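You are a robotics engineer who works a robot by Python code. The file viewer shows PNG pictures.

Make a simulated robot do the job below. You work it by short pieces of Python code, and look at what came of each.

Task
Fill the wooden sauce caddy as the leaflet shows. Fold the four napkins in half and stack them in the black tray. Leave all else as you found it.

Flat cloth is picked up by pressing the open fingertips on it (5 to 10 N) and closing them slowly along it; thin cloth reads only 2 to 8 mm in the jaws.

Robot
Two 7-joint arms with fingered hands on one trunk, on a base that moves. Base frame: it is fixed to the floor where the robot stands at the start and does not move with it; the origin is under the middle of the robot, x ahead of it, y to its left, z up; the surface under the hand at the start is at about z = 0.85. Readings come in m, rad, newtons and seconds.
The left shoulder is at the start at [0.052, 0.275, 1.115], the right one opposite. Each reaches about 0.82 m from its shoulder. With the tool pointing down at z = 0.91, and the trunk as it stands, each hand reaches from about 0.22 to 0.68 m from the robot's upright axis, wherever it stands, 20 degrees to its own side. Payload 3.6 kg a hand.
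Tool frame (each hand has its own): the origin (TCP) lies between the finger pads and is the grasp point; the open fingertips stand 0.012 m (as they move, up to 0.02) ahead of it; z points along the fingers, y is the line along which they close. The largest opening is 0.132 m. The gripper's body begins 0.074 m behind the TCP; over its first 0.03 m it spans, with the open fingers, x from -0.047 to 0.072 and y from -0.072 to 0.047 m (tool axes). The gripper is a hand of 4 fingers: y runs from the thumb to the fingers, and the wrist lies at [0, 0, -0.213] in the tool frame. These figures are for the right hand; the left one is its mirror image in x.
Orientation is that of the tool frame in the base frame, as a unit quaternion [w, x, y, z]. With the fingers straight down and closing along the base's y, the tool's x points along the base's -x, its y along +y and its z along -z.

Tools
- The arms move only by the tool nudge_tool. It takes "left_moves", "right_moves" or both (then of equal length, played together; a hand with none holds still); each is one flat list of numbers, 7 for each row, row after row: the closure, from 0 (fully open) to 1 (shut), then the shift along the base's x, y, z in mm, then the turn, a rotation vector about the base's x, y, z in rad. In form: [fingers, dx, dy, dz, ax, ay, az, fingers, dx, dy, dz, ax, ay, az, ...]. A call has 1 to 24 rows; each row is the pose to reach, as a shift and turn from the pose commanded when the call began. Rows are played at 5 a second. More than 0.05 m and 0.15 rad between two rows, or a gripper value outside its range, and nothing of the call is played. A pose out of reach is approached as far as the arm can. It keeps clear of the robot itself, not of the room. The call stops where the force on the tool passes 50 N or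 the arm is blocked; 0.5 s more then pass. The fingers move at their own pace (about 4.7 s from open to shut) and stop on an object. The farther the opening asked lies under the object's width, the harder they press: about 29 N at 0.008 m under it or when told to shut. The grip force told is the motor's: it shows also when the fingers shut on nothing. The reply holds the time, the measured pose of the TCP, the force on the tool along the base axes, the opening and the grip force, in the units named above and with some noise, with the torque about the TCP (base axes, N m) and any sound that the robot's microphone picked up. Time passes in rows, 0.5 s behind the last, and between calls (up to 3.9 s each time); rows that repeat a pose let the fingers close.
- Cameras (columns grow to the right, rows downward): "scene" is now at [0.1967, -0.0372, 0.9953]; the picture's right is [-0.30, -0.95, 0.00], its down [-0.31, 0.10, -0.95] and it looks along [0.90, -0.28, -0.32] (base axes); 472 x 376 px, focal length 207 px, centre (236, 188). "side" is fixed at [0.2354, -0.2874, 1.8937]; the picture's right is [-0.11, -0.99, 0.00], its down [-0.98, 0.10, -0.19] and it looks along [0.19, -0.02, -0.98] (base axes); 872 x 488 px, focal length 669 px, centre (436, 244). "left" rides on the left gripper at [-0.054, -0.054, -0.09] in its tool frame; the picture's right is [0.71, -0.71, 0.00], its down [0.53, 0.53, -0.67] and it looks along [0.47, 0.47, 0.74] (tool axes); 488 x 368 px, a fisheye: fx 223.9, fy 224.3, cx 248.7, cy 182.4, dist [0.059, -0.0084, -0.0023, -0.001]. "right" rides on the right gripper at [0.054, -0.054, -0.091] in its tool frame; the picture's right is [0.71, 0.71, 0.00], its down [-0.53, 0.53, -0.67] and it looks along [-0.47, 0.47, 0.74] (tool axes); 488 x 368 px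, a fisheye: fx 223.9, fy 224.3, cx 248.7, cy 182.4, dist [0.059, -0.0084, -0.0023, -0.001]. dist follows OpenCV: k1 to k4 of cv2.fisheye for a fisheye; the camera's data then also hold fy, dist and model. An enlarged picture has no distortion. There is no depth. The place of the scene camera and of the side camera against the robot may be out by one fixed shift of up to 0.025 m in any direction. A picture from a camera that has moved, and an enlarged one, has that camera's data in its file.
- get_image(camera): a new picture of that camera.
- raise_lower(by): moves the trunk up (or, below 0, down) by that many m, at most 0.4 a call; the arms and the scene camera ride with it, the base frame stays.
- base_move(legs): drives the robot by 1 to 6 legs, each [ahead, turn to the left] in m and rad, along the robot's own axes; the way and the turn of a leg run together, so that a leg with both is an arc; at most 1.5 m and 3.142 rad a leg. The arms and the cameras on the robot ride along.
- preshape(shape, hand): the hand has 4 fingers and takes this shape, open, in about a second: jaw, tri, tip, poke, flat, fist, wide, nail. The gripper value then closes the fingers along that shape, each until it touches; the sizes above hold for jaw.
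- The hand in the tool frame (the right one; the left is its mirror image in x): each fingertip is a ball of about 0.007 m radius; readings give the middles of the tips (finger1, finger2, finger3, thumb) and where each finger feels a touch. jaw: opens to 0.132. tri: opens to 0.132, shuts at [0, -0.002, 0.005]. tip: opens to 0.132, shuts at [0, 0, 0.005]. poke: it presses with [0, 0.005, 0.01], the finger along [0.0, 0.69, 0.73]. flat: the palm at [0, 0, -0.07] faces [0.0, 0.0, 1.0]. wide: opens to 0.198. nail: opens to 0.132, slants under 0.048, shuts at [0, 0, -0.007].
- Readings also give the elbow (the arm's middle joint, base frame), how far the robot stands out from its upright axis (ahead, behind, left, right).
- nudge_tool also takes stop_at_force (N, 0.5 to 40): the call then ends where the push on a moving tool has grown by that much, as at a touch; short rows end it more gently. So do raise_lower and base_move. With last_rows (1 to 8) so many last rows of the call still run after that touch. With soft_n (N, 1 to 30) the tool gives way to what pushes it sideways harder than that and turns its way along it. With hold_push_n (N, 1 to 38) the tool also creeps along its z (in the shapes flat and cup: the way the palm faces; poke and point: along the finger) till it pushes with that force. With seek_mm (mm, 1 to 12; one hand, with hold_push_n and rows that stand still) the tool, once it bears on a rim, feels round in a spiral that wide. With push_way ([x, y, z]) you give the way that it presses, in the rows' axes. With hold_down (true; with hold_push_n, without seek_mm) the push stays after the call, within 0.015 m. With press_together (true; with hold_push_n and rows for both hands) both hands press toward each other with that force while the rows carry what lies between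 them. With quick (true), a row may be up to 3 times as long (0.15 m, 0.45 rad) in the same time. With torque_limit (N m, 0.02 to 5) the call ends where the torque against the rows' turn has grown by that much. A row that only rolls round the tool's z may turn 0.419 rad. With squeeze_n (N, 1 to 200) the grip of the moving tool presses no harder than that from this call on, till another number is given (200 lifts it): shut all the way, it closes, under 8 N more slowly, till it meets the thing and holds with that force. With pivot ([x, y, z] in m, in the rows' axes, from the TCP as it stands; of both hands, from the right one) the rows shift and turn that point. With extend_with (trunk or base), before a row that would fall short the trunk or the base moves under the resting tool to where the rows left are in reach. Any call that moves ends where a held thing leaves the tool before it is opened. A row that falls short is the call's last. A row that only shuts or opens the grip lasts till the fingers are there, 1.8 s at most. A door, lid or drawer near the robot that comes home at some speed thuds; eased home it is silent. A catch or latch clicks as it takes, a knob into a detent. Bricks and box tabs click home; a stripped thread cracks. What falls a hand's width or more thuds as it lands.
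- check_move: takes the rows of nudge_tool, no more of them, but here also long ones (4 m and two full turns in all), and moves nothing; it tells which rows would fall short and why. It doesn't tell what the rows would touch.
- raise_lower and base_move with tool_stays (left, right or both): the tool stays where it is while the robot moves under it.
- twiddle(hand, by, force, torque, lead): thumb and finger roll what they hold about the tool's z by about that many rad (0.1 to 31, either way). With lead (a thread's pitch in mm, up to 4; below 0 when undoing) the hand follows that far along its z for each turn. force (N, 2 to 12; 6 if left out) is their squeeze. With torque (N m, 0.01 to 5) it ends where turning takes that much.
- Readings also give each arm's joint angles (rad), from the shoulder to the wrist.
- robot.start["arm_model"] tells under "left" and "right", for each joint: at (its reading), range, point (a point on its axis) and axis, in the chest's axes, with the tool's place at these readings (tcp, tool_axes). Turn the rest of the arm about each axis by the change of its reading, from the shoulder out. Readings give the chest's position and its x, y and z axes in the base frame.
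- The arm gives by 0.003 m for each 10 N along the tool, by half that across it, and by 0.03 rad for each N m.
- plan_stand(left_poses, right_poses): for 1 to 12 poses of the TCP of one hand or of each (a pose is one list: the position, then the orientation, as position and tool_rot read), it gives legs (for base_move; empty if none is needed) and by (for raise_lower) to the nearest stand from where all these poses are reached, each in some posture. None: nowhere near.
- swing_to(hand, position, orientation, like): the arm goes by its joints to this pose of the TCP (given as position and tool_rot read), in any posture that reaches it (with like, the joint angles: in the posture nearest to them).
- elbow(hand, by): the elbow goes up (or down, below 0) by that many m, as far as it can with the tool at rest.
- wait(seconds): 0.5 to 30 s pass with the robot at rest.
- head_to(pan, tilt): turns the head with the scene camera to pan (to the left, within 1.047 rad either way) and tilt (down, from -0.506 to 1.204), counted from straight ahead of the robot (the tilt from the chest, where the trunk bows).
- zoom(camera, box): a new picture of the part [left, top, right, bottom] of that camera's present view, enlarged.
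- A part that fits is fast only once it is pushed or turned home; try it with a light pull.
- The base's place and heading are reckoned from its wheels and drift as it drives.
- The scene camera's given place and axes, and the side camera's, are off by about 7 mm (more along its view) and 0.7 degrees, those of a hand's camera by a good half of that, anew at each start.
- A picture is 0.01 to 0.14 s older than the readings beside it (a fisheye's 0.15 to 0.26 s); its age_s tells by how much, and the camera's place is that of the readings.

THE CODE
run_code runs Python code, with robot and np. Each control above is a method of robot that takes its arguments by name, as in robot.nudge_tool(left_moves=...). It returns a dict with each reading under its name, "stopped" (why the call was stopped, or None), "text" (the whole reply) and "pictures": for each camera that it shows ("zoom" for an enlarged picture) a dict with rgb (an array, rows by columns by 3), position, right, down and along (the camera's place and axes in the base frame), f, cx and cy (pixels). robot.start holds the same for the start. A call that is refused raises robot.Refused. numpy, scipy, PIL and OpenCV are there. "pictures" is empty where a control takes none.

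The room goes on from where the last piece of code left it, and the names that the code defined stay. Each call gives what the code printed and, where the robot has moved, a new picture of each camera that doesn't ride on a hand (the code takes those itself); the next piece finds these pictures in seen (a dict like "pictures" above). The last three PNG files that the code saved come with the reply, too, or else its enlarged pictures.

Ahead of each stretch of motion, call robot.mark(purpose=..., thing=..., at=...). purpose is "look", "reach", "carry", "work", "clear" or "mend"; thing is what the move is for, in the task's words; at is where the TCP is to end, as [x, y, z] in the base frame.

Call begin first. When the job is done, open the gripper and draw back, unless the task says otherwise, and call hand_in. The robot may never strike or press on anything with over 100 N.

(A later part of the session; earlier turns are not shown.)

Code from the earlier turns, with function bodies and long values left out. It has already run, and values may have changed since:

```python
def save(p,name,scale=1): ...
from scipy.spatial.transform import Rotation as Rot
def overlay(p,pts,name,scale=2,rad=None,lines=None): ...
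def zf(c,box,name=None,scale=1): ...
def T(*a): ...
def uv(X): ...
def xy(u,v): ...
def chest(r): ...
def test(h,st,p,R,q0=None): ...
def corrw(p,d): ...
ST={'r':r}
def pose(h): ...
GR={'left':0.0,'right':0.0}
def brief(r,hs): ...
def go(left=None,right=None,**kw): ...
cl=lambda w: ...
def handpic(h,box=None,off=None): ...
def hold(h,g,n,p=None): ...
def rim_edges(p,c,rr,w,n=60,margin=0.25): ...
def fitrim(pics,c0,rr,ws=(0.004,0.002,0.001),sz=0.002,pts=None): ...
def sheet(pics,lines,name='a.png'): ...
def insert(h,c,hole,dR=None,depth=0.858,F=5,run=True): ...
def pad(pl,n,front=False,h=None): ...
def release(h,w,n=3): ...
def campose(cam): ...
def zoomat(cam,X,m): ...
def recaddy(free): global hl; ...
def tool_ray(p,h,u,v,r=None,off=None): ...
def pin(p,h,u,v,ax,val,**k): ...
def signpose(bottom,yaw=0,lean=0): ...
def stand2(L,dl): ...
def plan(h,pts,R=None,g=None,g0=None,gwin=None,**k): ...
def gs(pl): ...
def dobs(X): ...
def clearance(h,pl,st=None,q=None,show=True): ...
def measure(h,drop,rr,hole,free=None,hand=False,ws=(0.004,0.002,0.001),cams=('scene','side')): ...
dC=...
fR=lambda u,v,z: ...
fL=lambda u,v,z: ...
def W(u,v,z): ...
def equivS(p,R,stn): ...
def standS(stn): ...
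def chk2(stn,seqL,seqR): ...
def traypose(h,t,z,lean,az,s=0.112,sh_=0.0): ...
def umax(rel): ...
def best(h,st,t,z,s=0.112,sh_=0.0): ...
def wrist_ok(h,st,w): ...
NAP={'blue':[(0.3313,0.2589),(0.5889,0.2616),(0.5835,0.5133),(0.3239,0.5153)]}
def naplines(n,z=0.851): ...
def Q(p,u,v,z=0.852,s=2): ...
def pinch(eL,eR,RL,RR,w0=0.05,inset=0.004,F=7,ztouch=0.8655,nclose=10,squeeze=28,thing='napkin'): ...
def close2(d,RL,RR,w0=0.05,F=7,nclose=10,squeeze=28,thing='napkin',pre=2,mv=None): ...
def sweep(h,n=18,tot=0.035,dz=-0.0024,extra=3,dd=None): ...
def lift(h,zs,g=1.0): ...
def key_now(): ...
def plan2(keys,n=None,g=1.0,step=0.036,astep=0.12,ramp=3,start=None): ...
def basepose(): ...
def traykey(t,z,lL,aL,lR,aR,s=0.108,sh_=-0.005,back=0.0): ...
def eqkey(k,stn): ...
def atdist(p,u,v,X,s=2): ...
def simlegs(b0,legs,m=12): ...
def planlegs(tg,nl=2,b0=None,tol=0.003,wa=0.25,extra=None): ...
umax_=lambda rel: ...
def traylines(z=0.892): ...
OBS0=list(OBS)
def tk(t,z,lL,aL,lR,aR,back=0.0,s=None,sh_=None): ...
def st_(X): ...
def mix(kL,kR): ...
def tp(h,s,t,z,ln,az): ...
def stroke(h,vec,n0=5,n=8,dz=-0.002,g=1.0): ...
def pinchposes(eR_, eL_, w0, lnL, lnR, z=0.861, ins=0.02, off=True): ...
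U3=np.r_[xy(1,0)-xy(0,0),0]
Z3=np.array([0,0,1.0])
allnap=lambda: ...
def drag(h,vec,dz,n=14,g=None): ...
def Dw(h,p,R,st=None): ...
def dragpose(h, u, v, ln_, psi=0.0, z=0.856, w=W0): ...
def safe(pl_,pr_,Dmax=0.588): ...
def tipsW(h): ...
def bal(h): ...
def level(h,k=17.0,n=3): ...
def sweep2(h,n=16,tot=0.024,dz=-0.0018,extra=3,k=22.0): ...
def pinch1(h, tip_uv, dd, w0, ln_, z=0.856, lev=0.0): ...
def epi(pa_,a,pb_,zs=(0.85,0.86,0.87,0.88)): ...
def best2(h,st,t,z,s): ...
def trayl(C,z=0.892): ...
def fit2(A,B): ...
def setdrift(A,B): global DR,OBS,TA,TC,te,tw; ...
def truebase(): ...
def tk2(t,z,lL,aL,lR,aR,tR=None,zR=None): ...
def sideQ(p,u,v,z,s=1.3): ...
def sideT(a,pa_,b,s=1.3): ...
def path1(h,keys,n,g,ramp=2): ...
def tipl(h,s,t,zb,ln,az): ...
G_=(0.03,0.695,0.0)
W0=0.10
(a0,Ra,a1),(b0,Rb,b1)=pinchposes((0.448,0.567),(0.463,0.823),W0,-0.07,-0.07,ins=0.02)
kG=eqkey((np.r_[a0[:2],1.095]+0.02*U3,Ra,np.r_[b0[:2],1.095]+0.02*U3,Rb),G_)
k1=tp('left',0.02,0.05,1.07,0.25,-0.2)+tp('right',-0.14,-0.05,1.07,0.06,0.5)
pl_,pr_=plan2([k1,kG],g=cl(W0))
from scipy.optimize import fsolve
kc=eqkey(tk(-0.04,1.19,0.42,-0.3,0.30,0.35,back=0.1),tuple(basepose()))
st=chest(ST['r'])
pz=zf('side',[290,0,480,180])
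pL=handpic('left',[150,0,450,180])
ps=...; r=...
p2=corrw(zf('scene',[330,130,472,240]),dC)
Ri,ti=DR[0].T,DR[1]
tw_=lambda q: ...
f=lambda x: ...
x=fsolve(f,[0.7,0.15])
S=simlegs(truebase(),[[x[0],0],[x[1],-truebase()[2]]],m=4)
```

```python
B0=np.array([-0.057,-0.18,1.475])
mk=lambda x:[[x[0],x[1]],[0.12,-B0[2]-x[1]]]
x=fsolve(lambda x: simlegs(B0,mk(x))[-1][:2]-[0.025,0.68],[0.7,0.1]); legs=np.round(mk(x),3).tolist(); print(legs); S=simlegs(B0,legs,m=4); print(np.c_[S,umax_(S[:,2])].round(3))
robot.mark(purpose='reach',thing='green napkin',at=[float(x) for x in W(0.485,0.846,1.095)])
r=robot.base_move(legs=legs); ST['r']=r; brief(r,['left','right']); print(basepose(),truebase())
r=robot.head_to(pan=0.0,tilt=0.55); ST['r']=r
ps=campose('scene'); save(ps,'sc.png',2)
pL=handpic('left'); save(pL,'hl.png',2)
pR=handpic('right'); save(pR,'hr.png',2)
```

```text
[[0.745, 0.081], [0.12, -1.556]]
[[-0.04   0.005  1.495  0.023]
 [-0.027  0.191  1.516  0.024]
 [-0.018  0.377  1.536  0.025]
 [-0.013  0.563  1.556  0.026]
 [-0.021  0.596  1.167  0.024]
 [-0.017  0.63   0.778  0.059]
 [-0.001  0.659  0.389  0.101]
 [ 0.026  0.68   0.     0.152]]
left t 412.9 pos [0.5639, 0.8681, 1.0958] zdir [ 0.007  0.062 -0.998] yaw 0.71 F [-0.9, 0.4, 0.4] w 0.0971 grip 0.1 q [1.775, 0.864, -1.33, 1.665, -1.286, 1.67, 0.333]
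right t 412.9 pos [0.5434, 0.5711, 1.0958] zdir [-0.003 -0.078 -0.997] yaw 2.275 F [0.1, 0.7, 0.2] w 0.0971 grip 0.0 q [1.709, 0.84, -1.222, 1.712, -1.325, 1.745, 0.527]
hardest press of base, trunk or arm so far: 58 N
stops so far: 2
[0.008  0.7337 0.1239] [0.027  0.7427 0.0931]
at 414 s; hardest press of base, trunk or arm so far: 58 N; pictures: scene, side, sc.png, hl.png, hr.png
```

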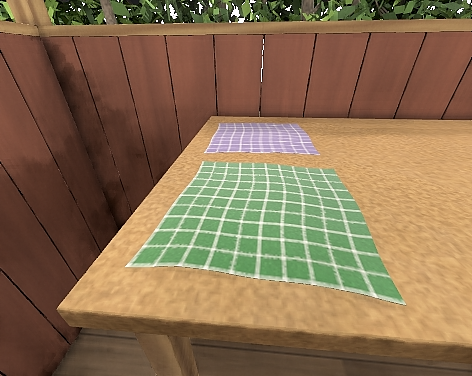

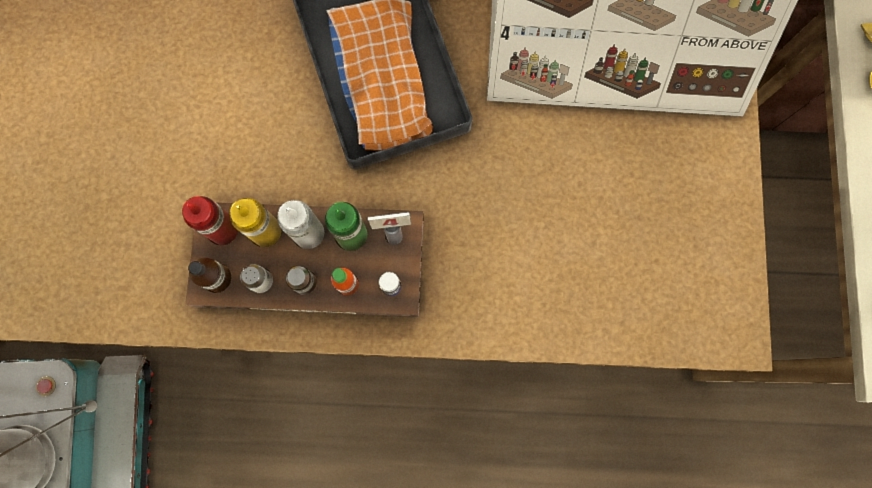

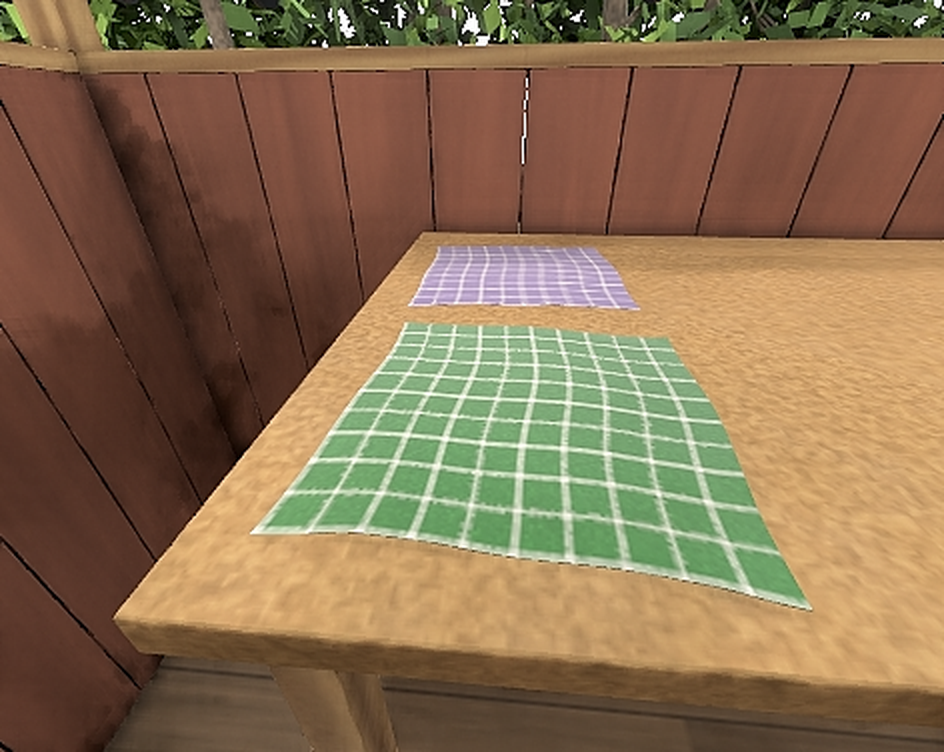

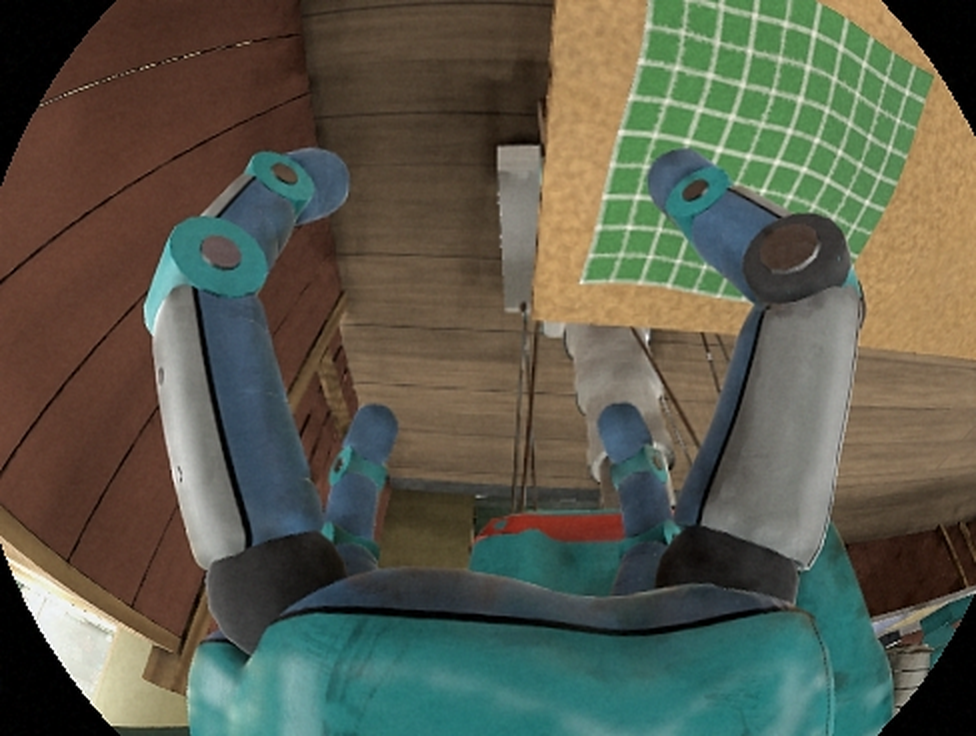

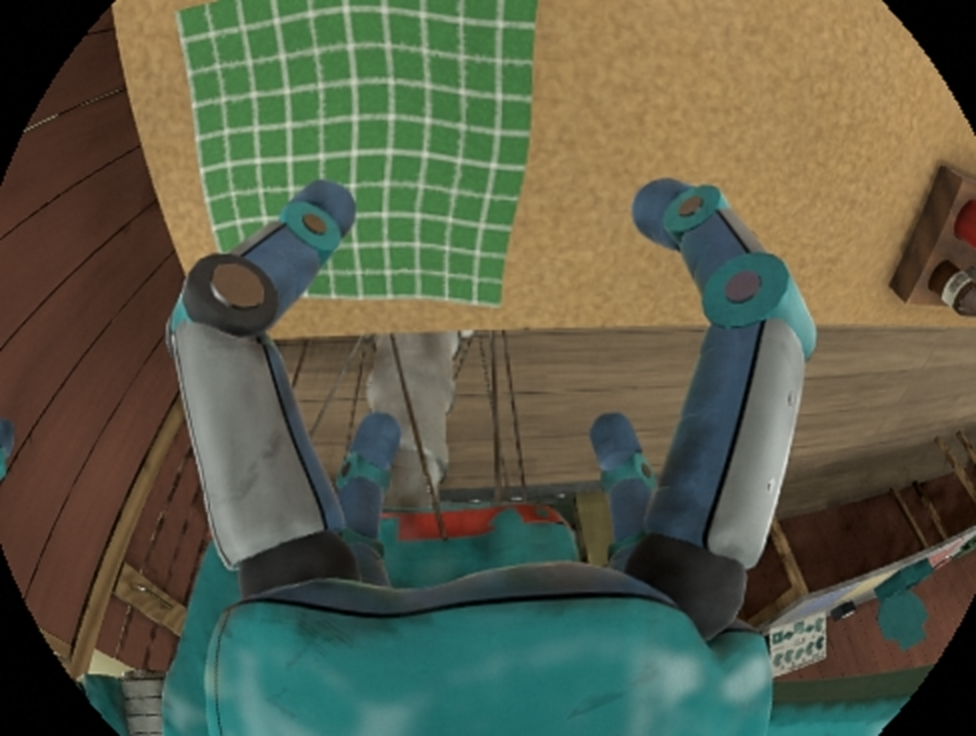

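```python
S4=[Q(ps,*a,0.851) for a in((811,609),(668,337),(405,323),(251,534))]
print('scene',np.round(S4,3).tolist(),'mid',Q(ps,714,430,0.851).round(3),Q(ps,352,409,0.851).round(3))
print('L cam nl',Q(pL,581,284,0.851).round(3),'fr',Q(pL,935,73,0.851).round(3),'table corner',Q(pL,533,320,0.85).round(3),Q(ps,114,617,0.85).round(3))
print('R cam nr',Q(pR,501,305,0.851).round(3),'fl',Q(pR,177,12,0.851).round(3))
print('R edge',[Q(pR,*a,0.851).round(3).tolist() for a in((506,282),(510,256),(516,228),(522,199),(526,168),(530,134),(532,98),(534,62),(535,25))])
print('purple',[Q(ps,*a,0.851).round(3).tolist() for a in((639,310),(595,249),(438,246),(409,305))])
R_,t_,an_,res_=fit2(NAP['green'],[Q(pR,501,305,0.851),Q(pL,935,73,0.851),Q(pR,177,12,0.851),Q(pL,581,284,0.851)]); DR=(R_,t_,an_); print(an_,res_,truebase())
OBS=[(xy(*(R_@uv(np.r_[c,0])+t_)),r_,z) for c,r_,z in OBS0]
p2=corrw(zf('scene',[120,150,410,310]),dC); save(p2,'a.png',2)
```

```text
scene [[0.301, 0.613], [0.562, 0.603], [0.563, 0.859], [0.307, 0.869]] mid [0.421 0.61 ] [0.414 0.858]
L cam nl [0.311 0.866] fr [0.566 0.604] table corner [0.267 0.903] [0.262 0.903]
R cam nr [0.306 0.61 ] fl [0.565 0.852]
R edge [[0.33, 0.607], [0.356, 0.606], [0.382, 0.603], [0.407, 0.6], [0.433, 0.599], [0.459, 0.599], [0.486, 0.6], [0.512, 0.6], [0.537, 0.602]]
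purple [[0.627, 0.616], [0.878, 0.632], [0.868, 0.886], [0.611, 0.868]]
0.05255808955652189 [[-2.  -0.1]
 [ 1.5  4. ]
 [-0.9 -3.6]
 [ 1.4 -0.3]] [0.0222 0.7114 0.0743]
at 414 s; hardest press of base, trunk or arm so far: 58 N; pictures: a.png
```

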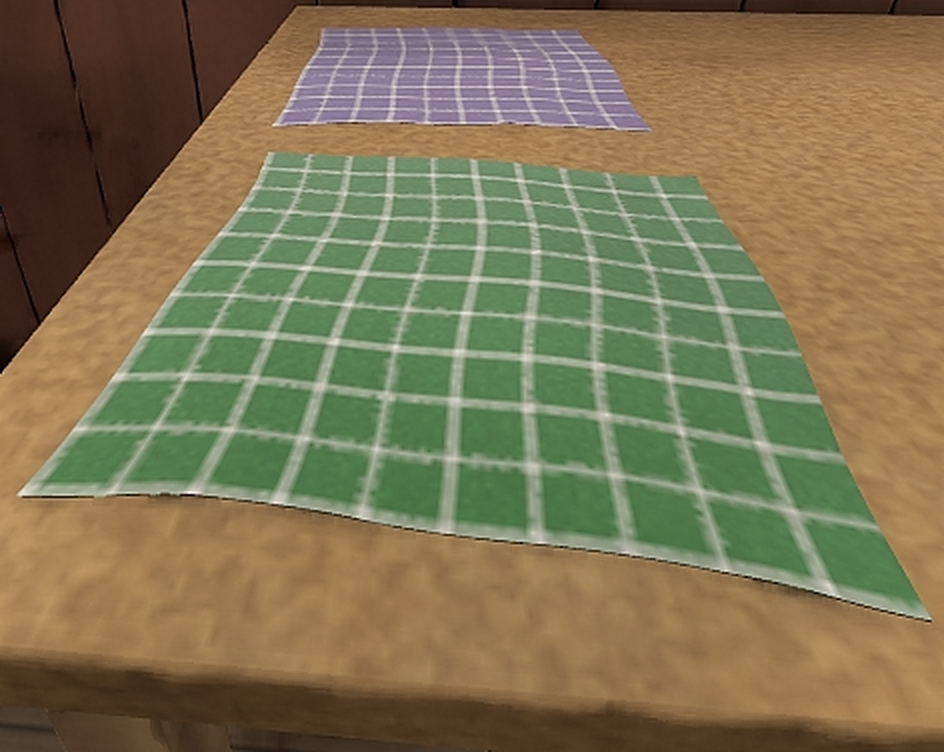

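```python
eR_=np.array([0.435,0.599]); eL_=np.array([0.438,0.859])
def pp(eR_,eL_,w0=W0,ins=0.02,ln=0.085,levL=0.011,levR=0.014):
    dd=W(*eL_,0)-W(*eR_,0); dd/=np.linalg.norm(dd); d2=(eL_-eR_)/np.linalg.norm(eL_-eR_)
    return pinch1('left',eL_-d2*ins,dd,w0,ln,lev=levL)+pinch1('right',eR_+d2*ins,dd,w0,ln,lev=levR)+(dd,)
a0,Ra,b0,Rb,dd=pp(eR_,eL_)
pl_,pr_=plan2([(a0+0.09*Z3,Ra,b0+0.09*Z3,Rb),(a0+0.025*Z3,Ra,b0+0.025*Z3,Rb)],g=cl(W0),step=0.034)
if safe(pl_,pr_):
    robot.mark(purpose='reach',thing='green napkin',at=[float(x) for x in a0])
    r=go(pl_,pr_); print(r['left_wrist_torque'],r['right_wrist_torque'],r['chest position'])
    pL=handpic('left',[130,0,430,260]); overlay(pL,tipsW('left'),'hl.png',2)
    pR=handpic('right',[60,0,360,260]); overlay(pR,tipsW('right'),'hr.png',2)
    ps=corrw(zf('scene',[90,130,430,320]),dC); overlay(ps,list(tipsW('left'))+list(tipsW('right')),'sc.png',2)
```

```text
left Dmax 0.46 q2min 0.59 clear [0.678 0.699 0.715 0.683] g 0.24 0.24
right Dmax 0.433 q2min 0.85 clear [0.405 0.403 0.43  0.22 ] g 0.24 0.24
every row is in reach
left t 416.3 pos [0.5589, 0.812, 0.8895] zdir [ 0.006  0.086 -0.996] yaw 0.631 F [-0.5, -0.1, 0.4] w 0.0971 grip 0.1 q [1.499, 0.597, -1.52, 1.623, -1.611, 1.389, 0.405]
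right t 416.3 pos [0.5164, 0.5124, 0.8889] zdir [-0.026 -0.083 -0.996] yaw 2.201 F [-0.1, 0.0, 0.1] w 0.0971 grip 0.1 q [1.323, 0.911, -1.401, 1.918, -1.691, 1.456, 0.632]
left joints allow a turn about the tool's z of: [3.316, -2.618]
right joints allow a turn about the tool's z of: [2.443, -3.491]
hardest press of base, trunk or arm so far: 58 N
stops so far: 2
[0.01, -0.07, -0.01] [0.0, -0.03, 0.0] [0.1129, 0.7212, 1.1681]
at 416 s; hardest press of base, trunk or arm so far: 58 N; pictures: scene, side, hl.png, hr.png, sc.png
```

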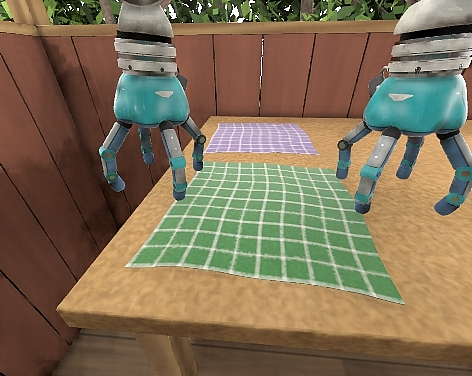

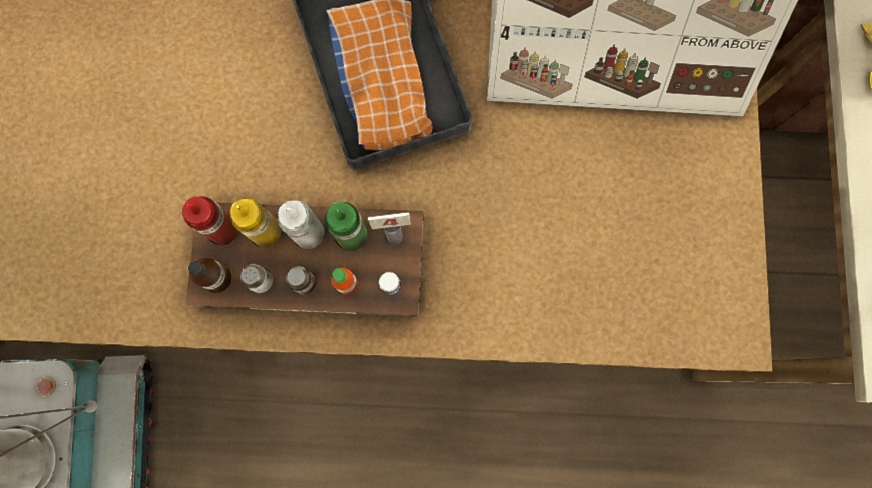

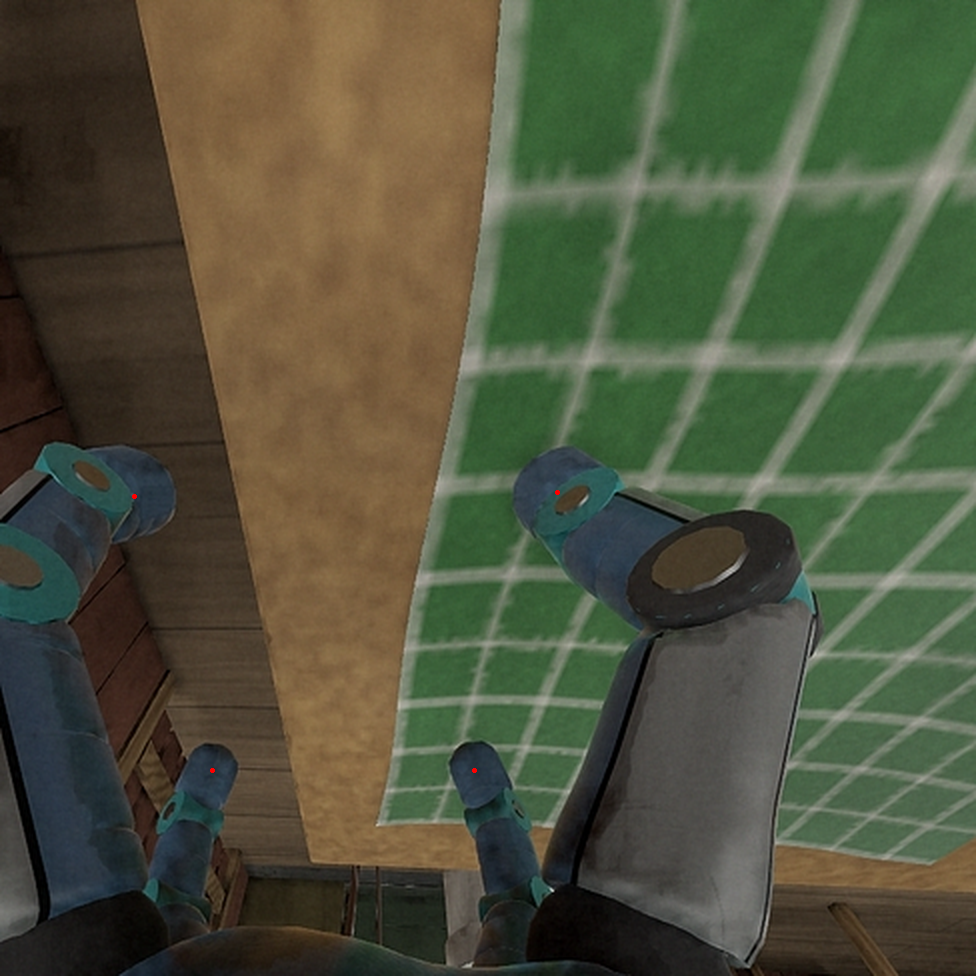

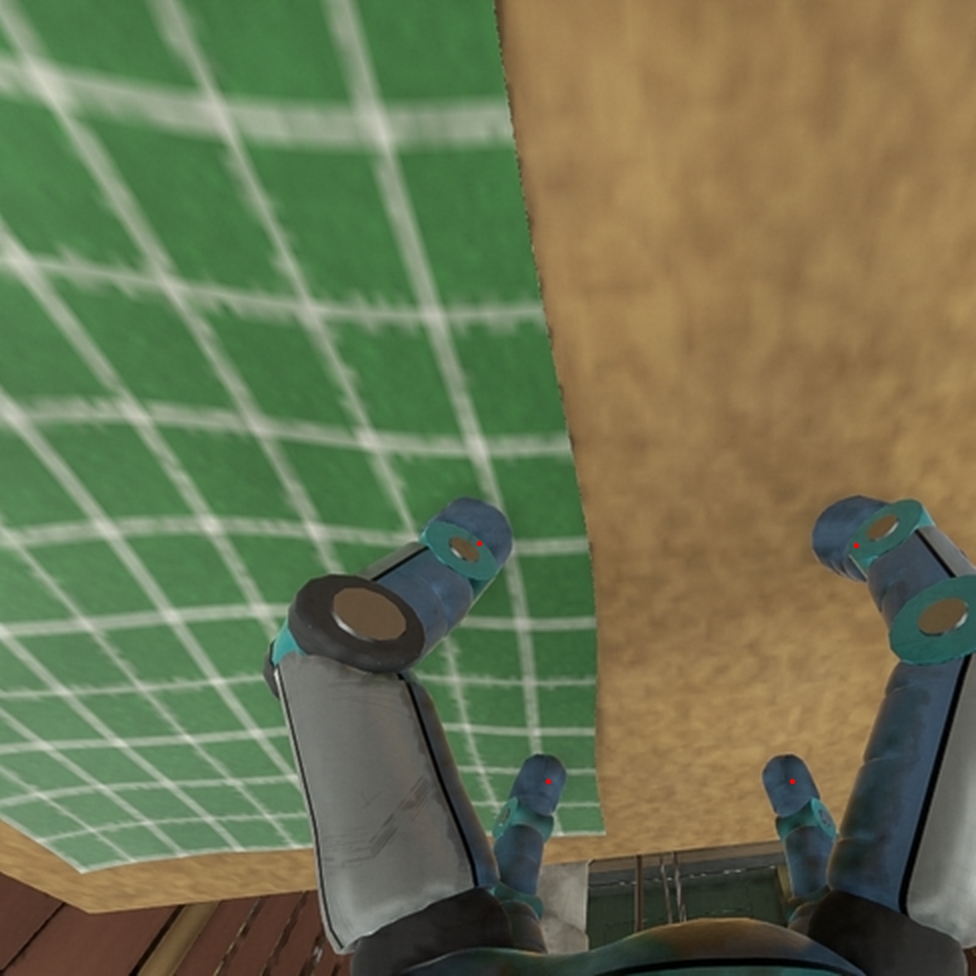

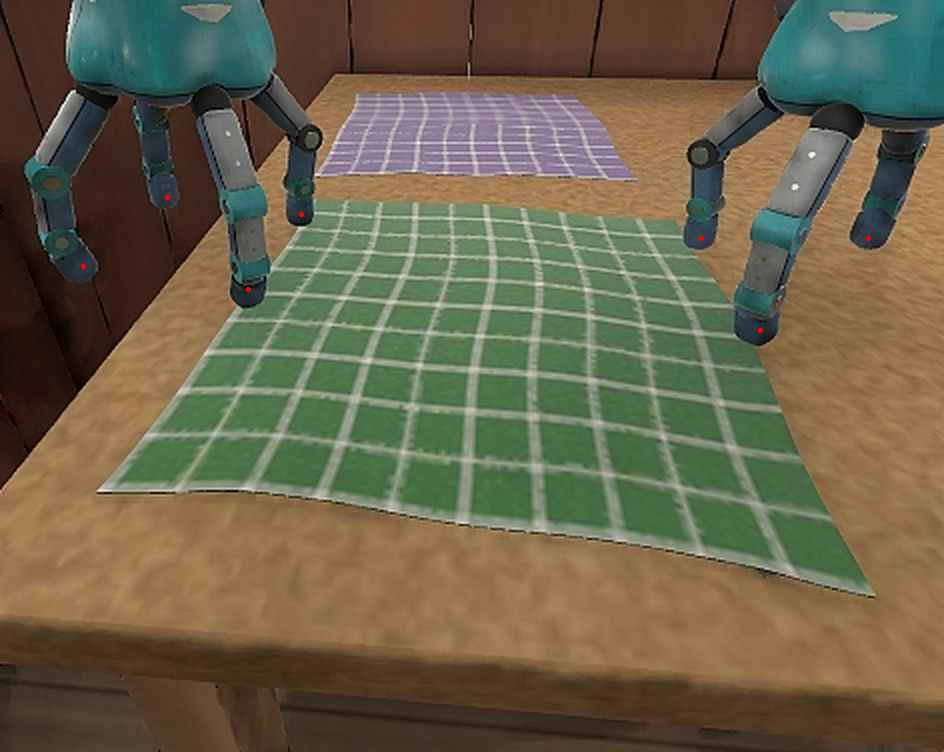

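```python
CL=np.array([Q(pL,*p,z=0.851) for p in((441,823),(452,790),(462,748),(475,703),(490,644),(512,574),(548,483),(594,358),(634,189))])
CR=np.array([Q(pR,*p,z=0.851) for p in((560,836),(545,803),(538,770),(533,731),(528,682),(521,624),(510,547),(477,446),(437,316),(376,129))])
print(CL.round(4).T); print(CR.round(4).T)
print('edge L',[Q(pL,*p,z=0.851).round(4) for p in((377,826),(397,705),(405,647),(414,579),(434,487),(461,364),(486,194))])
print('edge R',[Q(pR,*p,z=0.851).round(4) for p in((605,835),(596,733),(597,680),(597,623),(590,545),(571,442),(544,311),(513,119))])
for h in('left','right'): print(h,[ (uv(t).round(4),round(t[2],4)) for t in tipsW(h)])
for nm,a,h_,b in(('L l5',(287,324),pL,(490,644)),('L l4',(268,352),pL,(475,703)),('R l5',(707,334),pR,(528,682)),('R l4',(717,364),pR,(533,731))):
    X,e=T((ps,2,*a),(h_,2,*b)); print(nm,uv(X).round(4),round(X[2],4),e)
```

```text
[[0.3206 0.3457 0.3723 0.396  0.4214 0.4455 0.4698 0.4948 0.5188]
 [0.8388 0.8374 0.8373 0.8365 0.8363 0.8349 0.8318 0.8292 0.8306]]
[[0.3139 0.3423 0.3658 0.3892 0.4136 0.4372 0.4621 0.4873 0.5111 0.5351]
 [0.6324 0.6343 0.6326 0.6298 0.6263 0.6233 0.6206 0.6223 0.6233 0.6249]]
edge L [array([0.3147, 0.8681]), array([0.3934, 0.8638]), array([0.419 , 0.8629]), array([0.4431, 0.8621]), array([0.4685, 0.8594]), array([0.4939, 0.8566]), array([0.5187, 0.8561])]
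edge R [array([0.3114, 0.6104]), array([0.3856, 0.606 ]), array([0.4125, 0.6025]), array([0.4359, 0.5997]), array([0.4615, 0.5986]), array([0.4873, 0.5999]), array([0.5114, 0.6016]), array([0.5361, 0.602 ])]
left [(array([0.4777, 0.9191]), np.float64(0.8874)), (array([0.3972, 0.9204]), np.float64(0.8884)), (array([0.3962, 0.8406]), np.float64(0.882)), (array([0.4774, 0.8392]), np.float64(0.8809))]
right [(array([0.4739, 0.5396]), np.float64(0.8868)), (array([0.3939, 0.5395]), np.float64(0.8877)), (array([0.3946, 0.6197]), np.float64(0.8804)), (array([0.4758, 0.6189]), np.float64(0.8803))]
L l5 [0.4186 0.8343] 0.8465 [0.8 0.8]
L l4 [0.3936 0.8354] 0.8482 [0.3 0.3]
R l5 [0.42   0.6256] 0.8579 [1.6 1.6]
R l4 [0.3974 0.6285] 0.8584 [1.4 1.4]
at 416 s; hardest press of base, trunk or arm so far: 58 N; pictures: none, as the robot has not moved
```

```python
eR_=np.array([0.4335,0.601]); eL_=np.array([0.440,0.860])
a0,Ra,b0,Rb,dd=pp(eR_,eL_)
TQ0={h:np.array(ST['r'][h+'_wrist_torque']) for h in('left','right')}; F0={h:np.array(ST['r'][h+'_force']) for h in('left','right')}
pl_,pr_=plan2([(a0+0.006*Z3,Ra,b0+0.006*Z3,Rb),(a0,Ra,b0,Rb)],n=4,ramp=1,g=cl(W0))
if safe(pl_,pr_):
    robot.mark(purpose='reach',thing='green napkin',at=[float(x) for x in a0])
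    r=go(pl_,pr_)
    r=go(hold('left',cl(W0),6),hold('right',cl(W0),6),hold_push_n=9)
    bal('left'); bal('right'); print([l for l in r['text'].split('\n') if 'touch' in l or 'fingertips' in l])
    pL=handpic('left',[130,0,430,260]); overlay(pL,tipsW('left'),'hl.png',2)
    pR=handpic('right',[60,0,360,260]); overlay(pR,tipsW('right'),'hr.png',2)
    ps=corrw(zf('scene',[90,130,430,320]),dC); overlay(ps,list(tipsW('left'))+list(tipsW('right')),'sc.png',2)
```

```text
left Dmax 0.467 q2min 0.56 clear [0.676 0.699 0.715 0.681] g 0.24 0.24
right Dmax 0.401 q2min 0.88 clear [0.407 0.404 0.431 0.214] g 0.24 0.24
every row is in reach
left t 417.6 pos [0.5628, 0.8119, 0.8649] zdir [ 0.007  0.084 -0.996] yaw 0.622 F [-0.4, -0.3, 0.3] w 0.0971 grip 0.0 q [1.463, 0.569, -1.543, 1.581, -1.646, 1.354, 0.382]
right t 417.6 pos [0.5144, 0.5141, 0.8646] zdir [-0.027 -0.083 -0.996] yaw 2.183 F [-0.2, 0.0, 0.3] w 0.0971 grip 0.0 q [1.293, 0.883, -1.436, 1.895, -1.735, 1.417, 0.654]
left joints allow a turn about the tool's z of: [3.316, -2.618]
right joints allow a turn about the tool's z of: [2.443, -3.665]
hardest press of base, trunk or arm so far: 58 N
stops so far: 2
left t 419.1 pos [0.5628, 0.8117, 0.8633] zdir [-0.001  0.075 -0.997] yaw 0.62 F [0.5, 0.7, 9.2] w 0.0997 grip 0.0 q [1.456, 0.569, -1.541, 1.571, -1.642, 1.349, 0.367]
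right t 419.1 pos [0.5145, 0.5138, 0.8623] zdir [-0.022 -0.069 -0.997] yaw 2.186 F [-0.6, -3.0, 9.4] w 0.0994 grip 0.1 q [1.281, 0.888, -1.433, 1.895, -1.742, 1.401, 0.646]
left joints allow a turn about the tool's z of: [3.316, -2.618]
right joints allow a turn about the tool's z of: [2.618, -3.665]
hardest press of base, trunk or arm so far: 58 N
stops so far: 2
left Fz 8.8 cop across(far+) -0.0306 along(+left) -0.0405
right Fz 9.3 cop across(far+) -0.004 along(+left) 0.0425
['left_fingertips: [[-0.0566, -0.0004, 0.0052], [0.0003, 0.0567, 0.0049], [0.0567, 0.0, 0.0044], [-0.0005, -0.0577, 0.0048]]', 'right_fingertips: [[0.0558, -0.0002, 0.005], [0.0, 0.0571, 0.0052], [-0.0568, 0.0002, 0.0049], [0.0003, -0.0572, 0.0046]]']
at 419 s; hardest press of base, trunk or arm so far: 58 N; pictures: scene, side, hl.png, hr.png, sc.png
```

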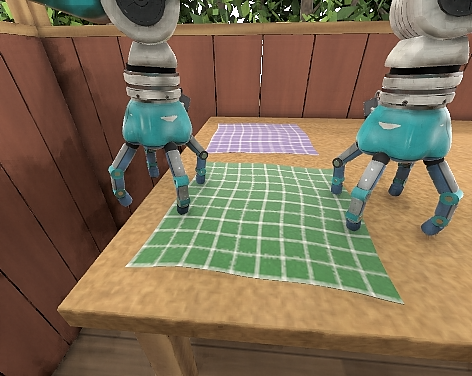

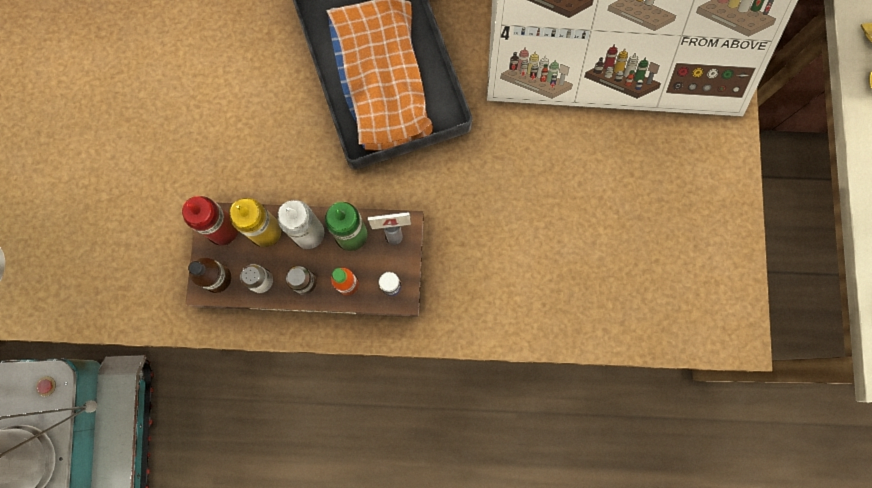

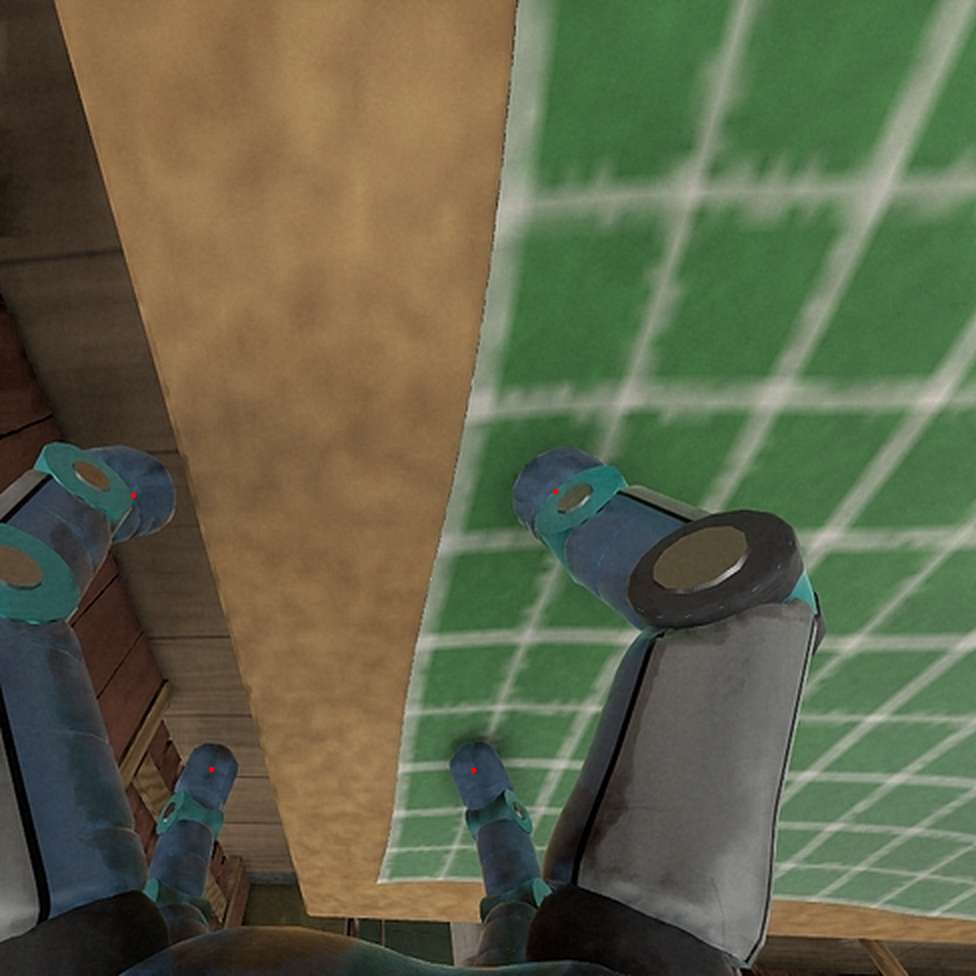

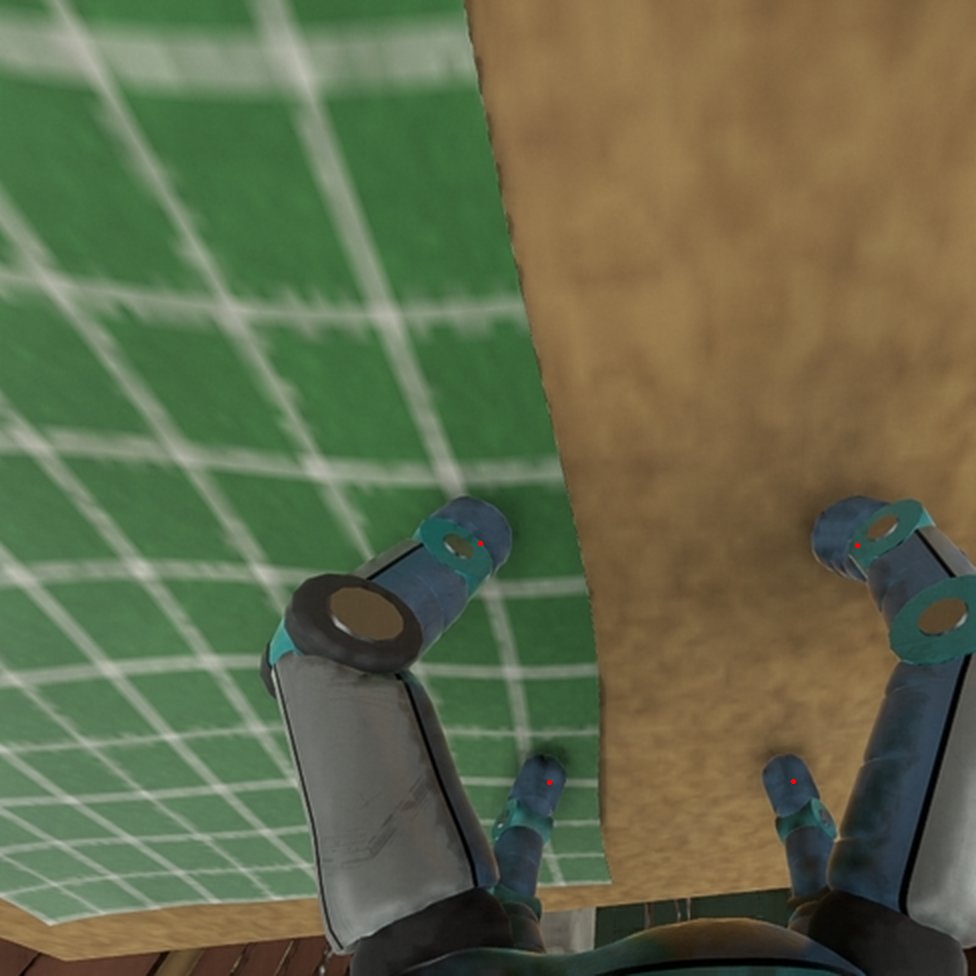

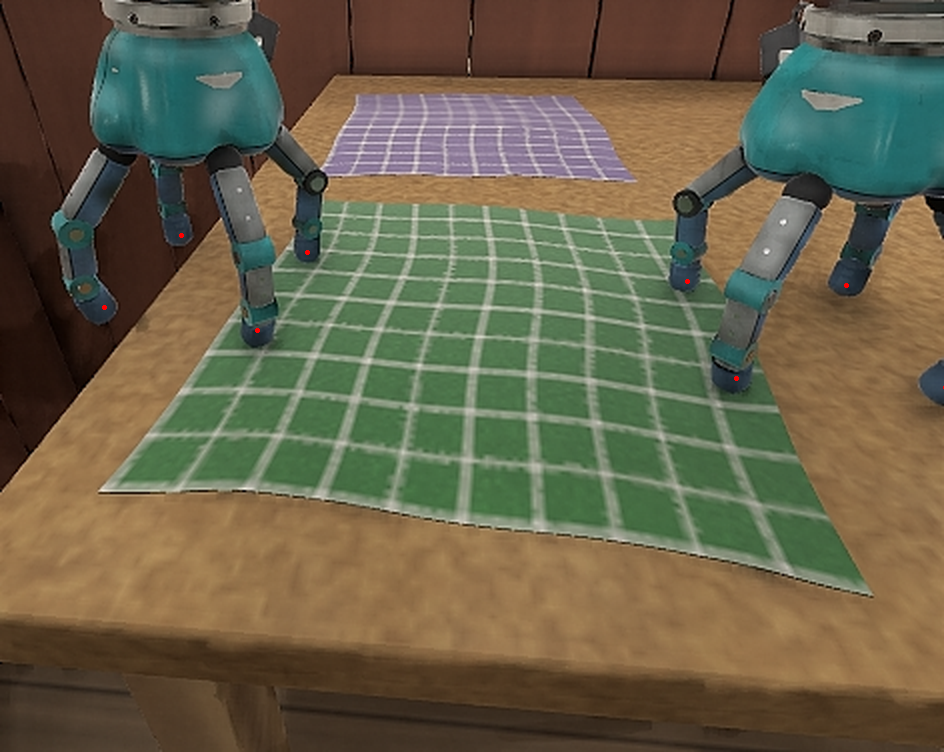

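```python
pl_,pr_=level('left'),level('right')
robot.mark(purpose='work',thing='green napkin',at=[float(x) for x in pl_[-1][1]])
r=go(pl_,pr_,hold_push_n=9); bal('left'); bal('right')
```

```text
left Fz 8.8 cop across(far+) -0.0306 along(+left) -0.0405
right Fz 9.3 cop across(far+) -0.004 along(+left) 0.0425
left t 420.0 pos [0.563, 0.8118, 0.8634] zdir [-0.01   0.072 -0.997] yaw 0.619 F [0.5, 0.3, 8.5] w 0.1006 grip 0.1 q [1.452, 0.569, -1.538, 1.562, -1.632, 1.351, 0.354]
right t 420.0 pos [0.5145, 0.5138, 0.8623] zdir [-0.022 -0.069 -0.997] yaw 2.186 F [-0.4, -2.8, 9.2] w 0.0994 grip 0.1 q [1.281, 0.888, -1.433, 1.895, -1.742, 1.401, 0.646]
left joints allow a turn about the tool's z of: [3.316, -2.618]
right joints allow a turn about the tool's z of: [2.618, -3.665]
hardest press of base, trunk or arm so far: 58 N
stops so far: 2
left Fz 8.1 cop across(far+) -0.0148 along(+left) -0.0417
right Fz 9.1 cop across(far+) -0.0075 along(+left) 0.0426
at 420 s; hardest press of base, trunk or arm so far: 58 N; pictures: scene, side
```

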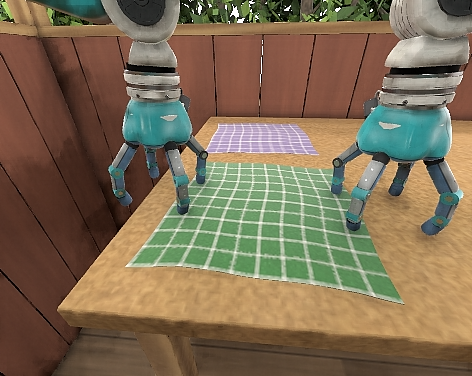

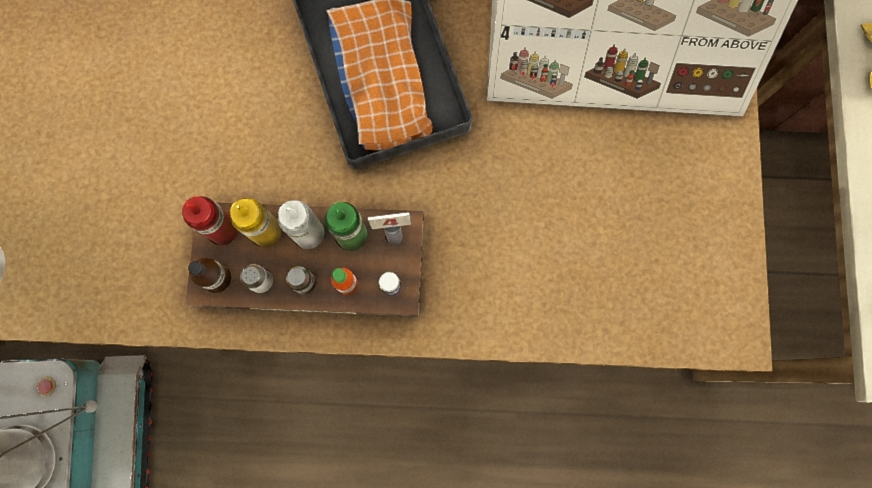

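```python
def sweep3(h,n=18,tot=0.035,dz=-0.0028,extra=3,k=11.0):
    c,Fz,dd=bal(h); p0,R0=pose(h); R1=Rot.from_rotvec(dd*(-c*Fz/k))*R0; o=dd*(-1 if h=='left' else 1)
    return [(GR[h],p0,R1)]+[(1.0,p0+(o*tot+Z3*dz)*min(1,(i+1)/n),R1) for i in range(n+extra)]
pl_,pr_=sweep3('left'),sweep3('right')
if safe(pl_,pr_):
    robot.mark(purpose='work',thing='green napkin',at=[float(x) for x in pl_[-1][1]])
    r=go(pl_,pr_,hold_push_n=9,squeeze_n=25)
    print(r['left_fingertips'],r['right_fingertips'])
    pL=handpic('left',[130,0,430,260]); save(pL,'hl.png',2)
    pR=handpic('right',[60,0,360,260]); save(pR,'hr.png',2)
    ps=corrw(zf('scene',[110,130,410,320]),dC); save(ps,'sc.png',2)
```

```text
left Fz 8.1 cop across(far+) -0.0148 along(+left) -0.0417
right Fz 9.1 cop across(far+) -0.0075 along(+left) 0.0426
left Dmax 0.484 q2min 0.46 clear [0.644 0.665 0.682 0.649] g 0.24 1.0
right Dmax 0.416 q2min 0.78 clear [0.406 0.403 0.429 0.214] g 0.24 1.0
every row is in reach
left t 424.9 pos [0.5572, 0.7773, 0.8649] zdir [-0.019  0.092 -0.996] yaw 0.62 F [0.0, 1.8, 10.2] w 0.019 grip 1.2 q [1.477, 0.461, -1.532, 1.482, -1.614, 1.384, 0.382]
right t 424.9 pos [0.5202, 0.5474, 0.8634] zdir [-0.03  -0.084 -0.996] yaw 2.185 F [-1.8, -5.6, 11.0] w 0.0238 grip 0.1 q [1.311, 0.778, -1.429, 1.82, -1.728, 1.438, 0.681]
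left_touch: [[-0.0059, -0.0015, 0.0151], -, -, -]
right_touch: [-, [-0.002, 0.0068, 0.0152], -, -]
left joints allow a turn about the tool's z of: [3.316, -2.618]
right joints allow a turn about the tool's z of: [2.443, -3.665]
hardest press of base, trunk or arm so far: 58 N
stops so far: 2
[[-0.0074, 0.0001, 0.01], [0.0005, 0.0063, 0.0103], [0.0082, 0.0, 0.0074], [-0.0001, -0.0314, 0.0052]] [[0.0084, 0.0003, 0.0067], [0.0004, 0.0059, 0.0103], [-0.0141, 0.0002, 0.0058], [-0.0001, -0.031, 0.0048]]
at 427 s; hardest press of base, trunk or arm so far: 58 N; pictures: scene, side, hl.png, hr.png, sc.png
```

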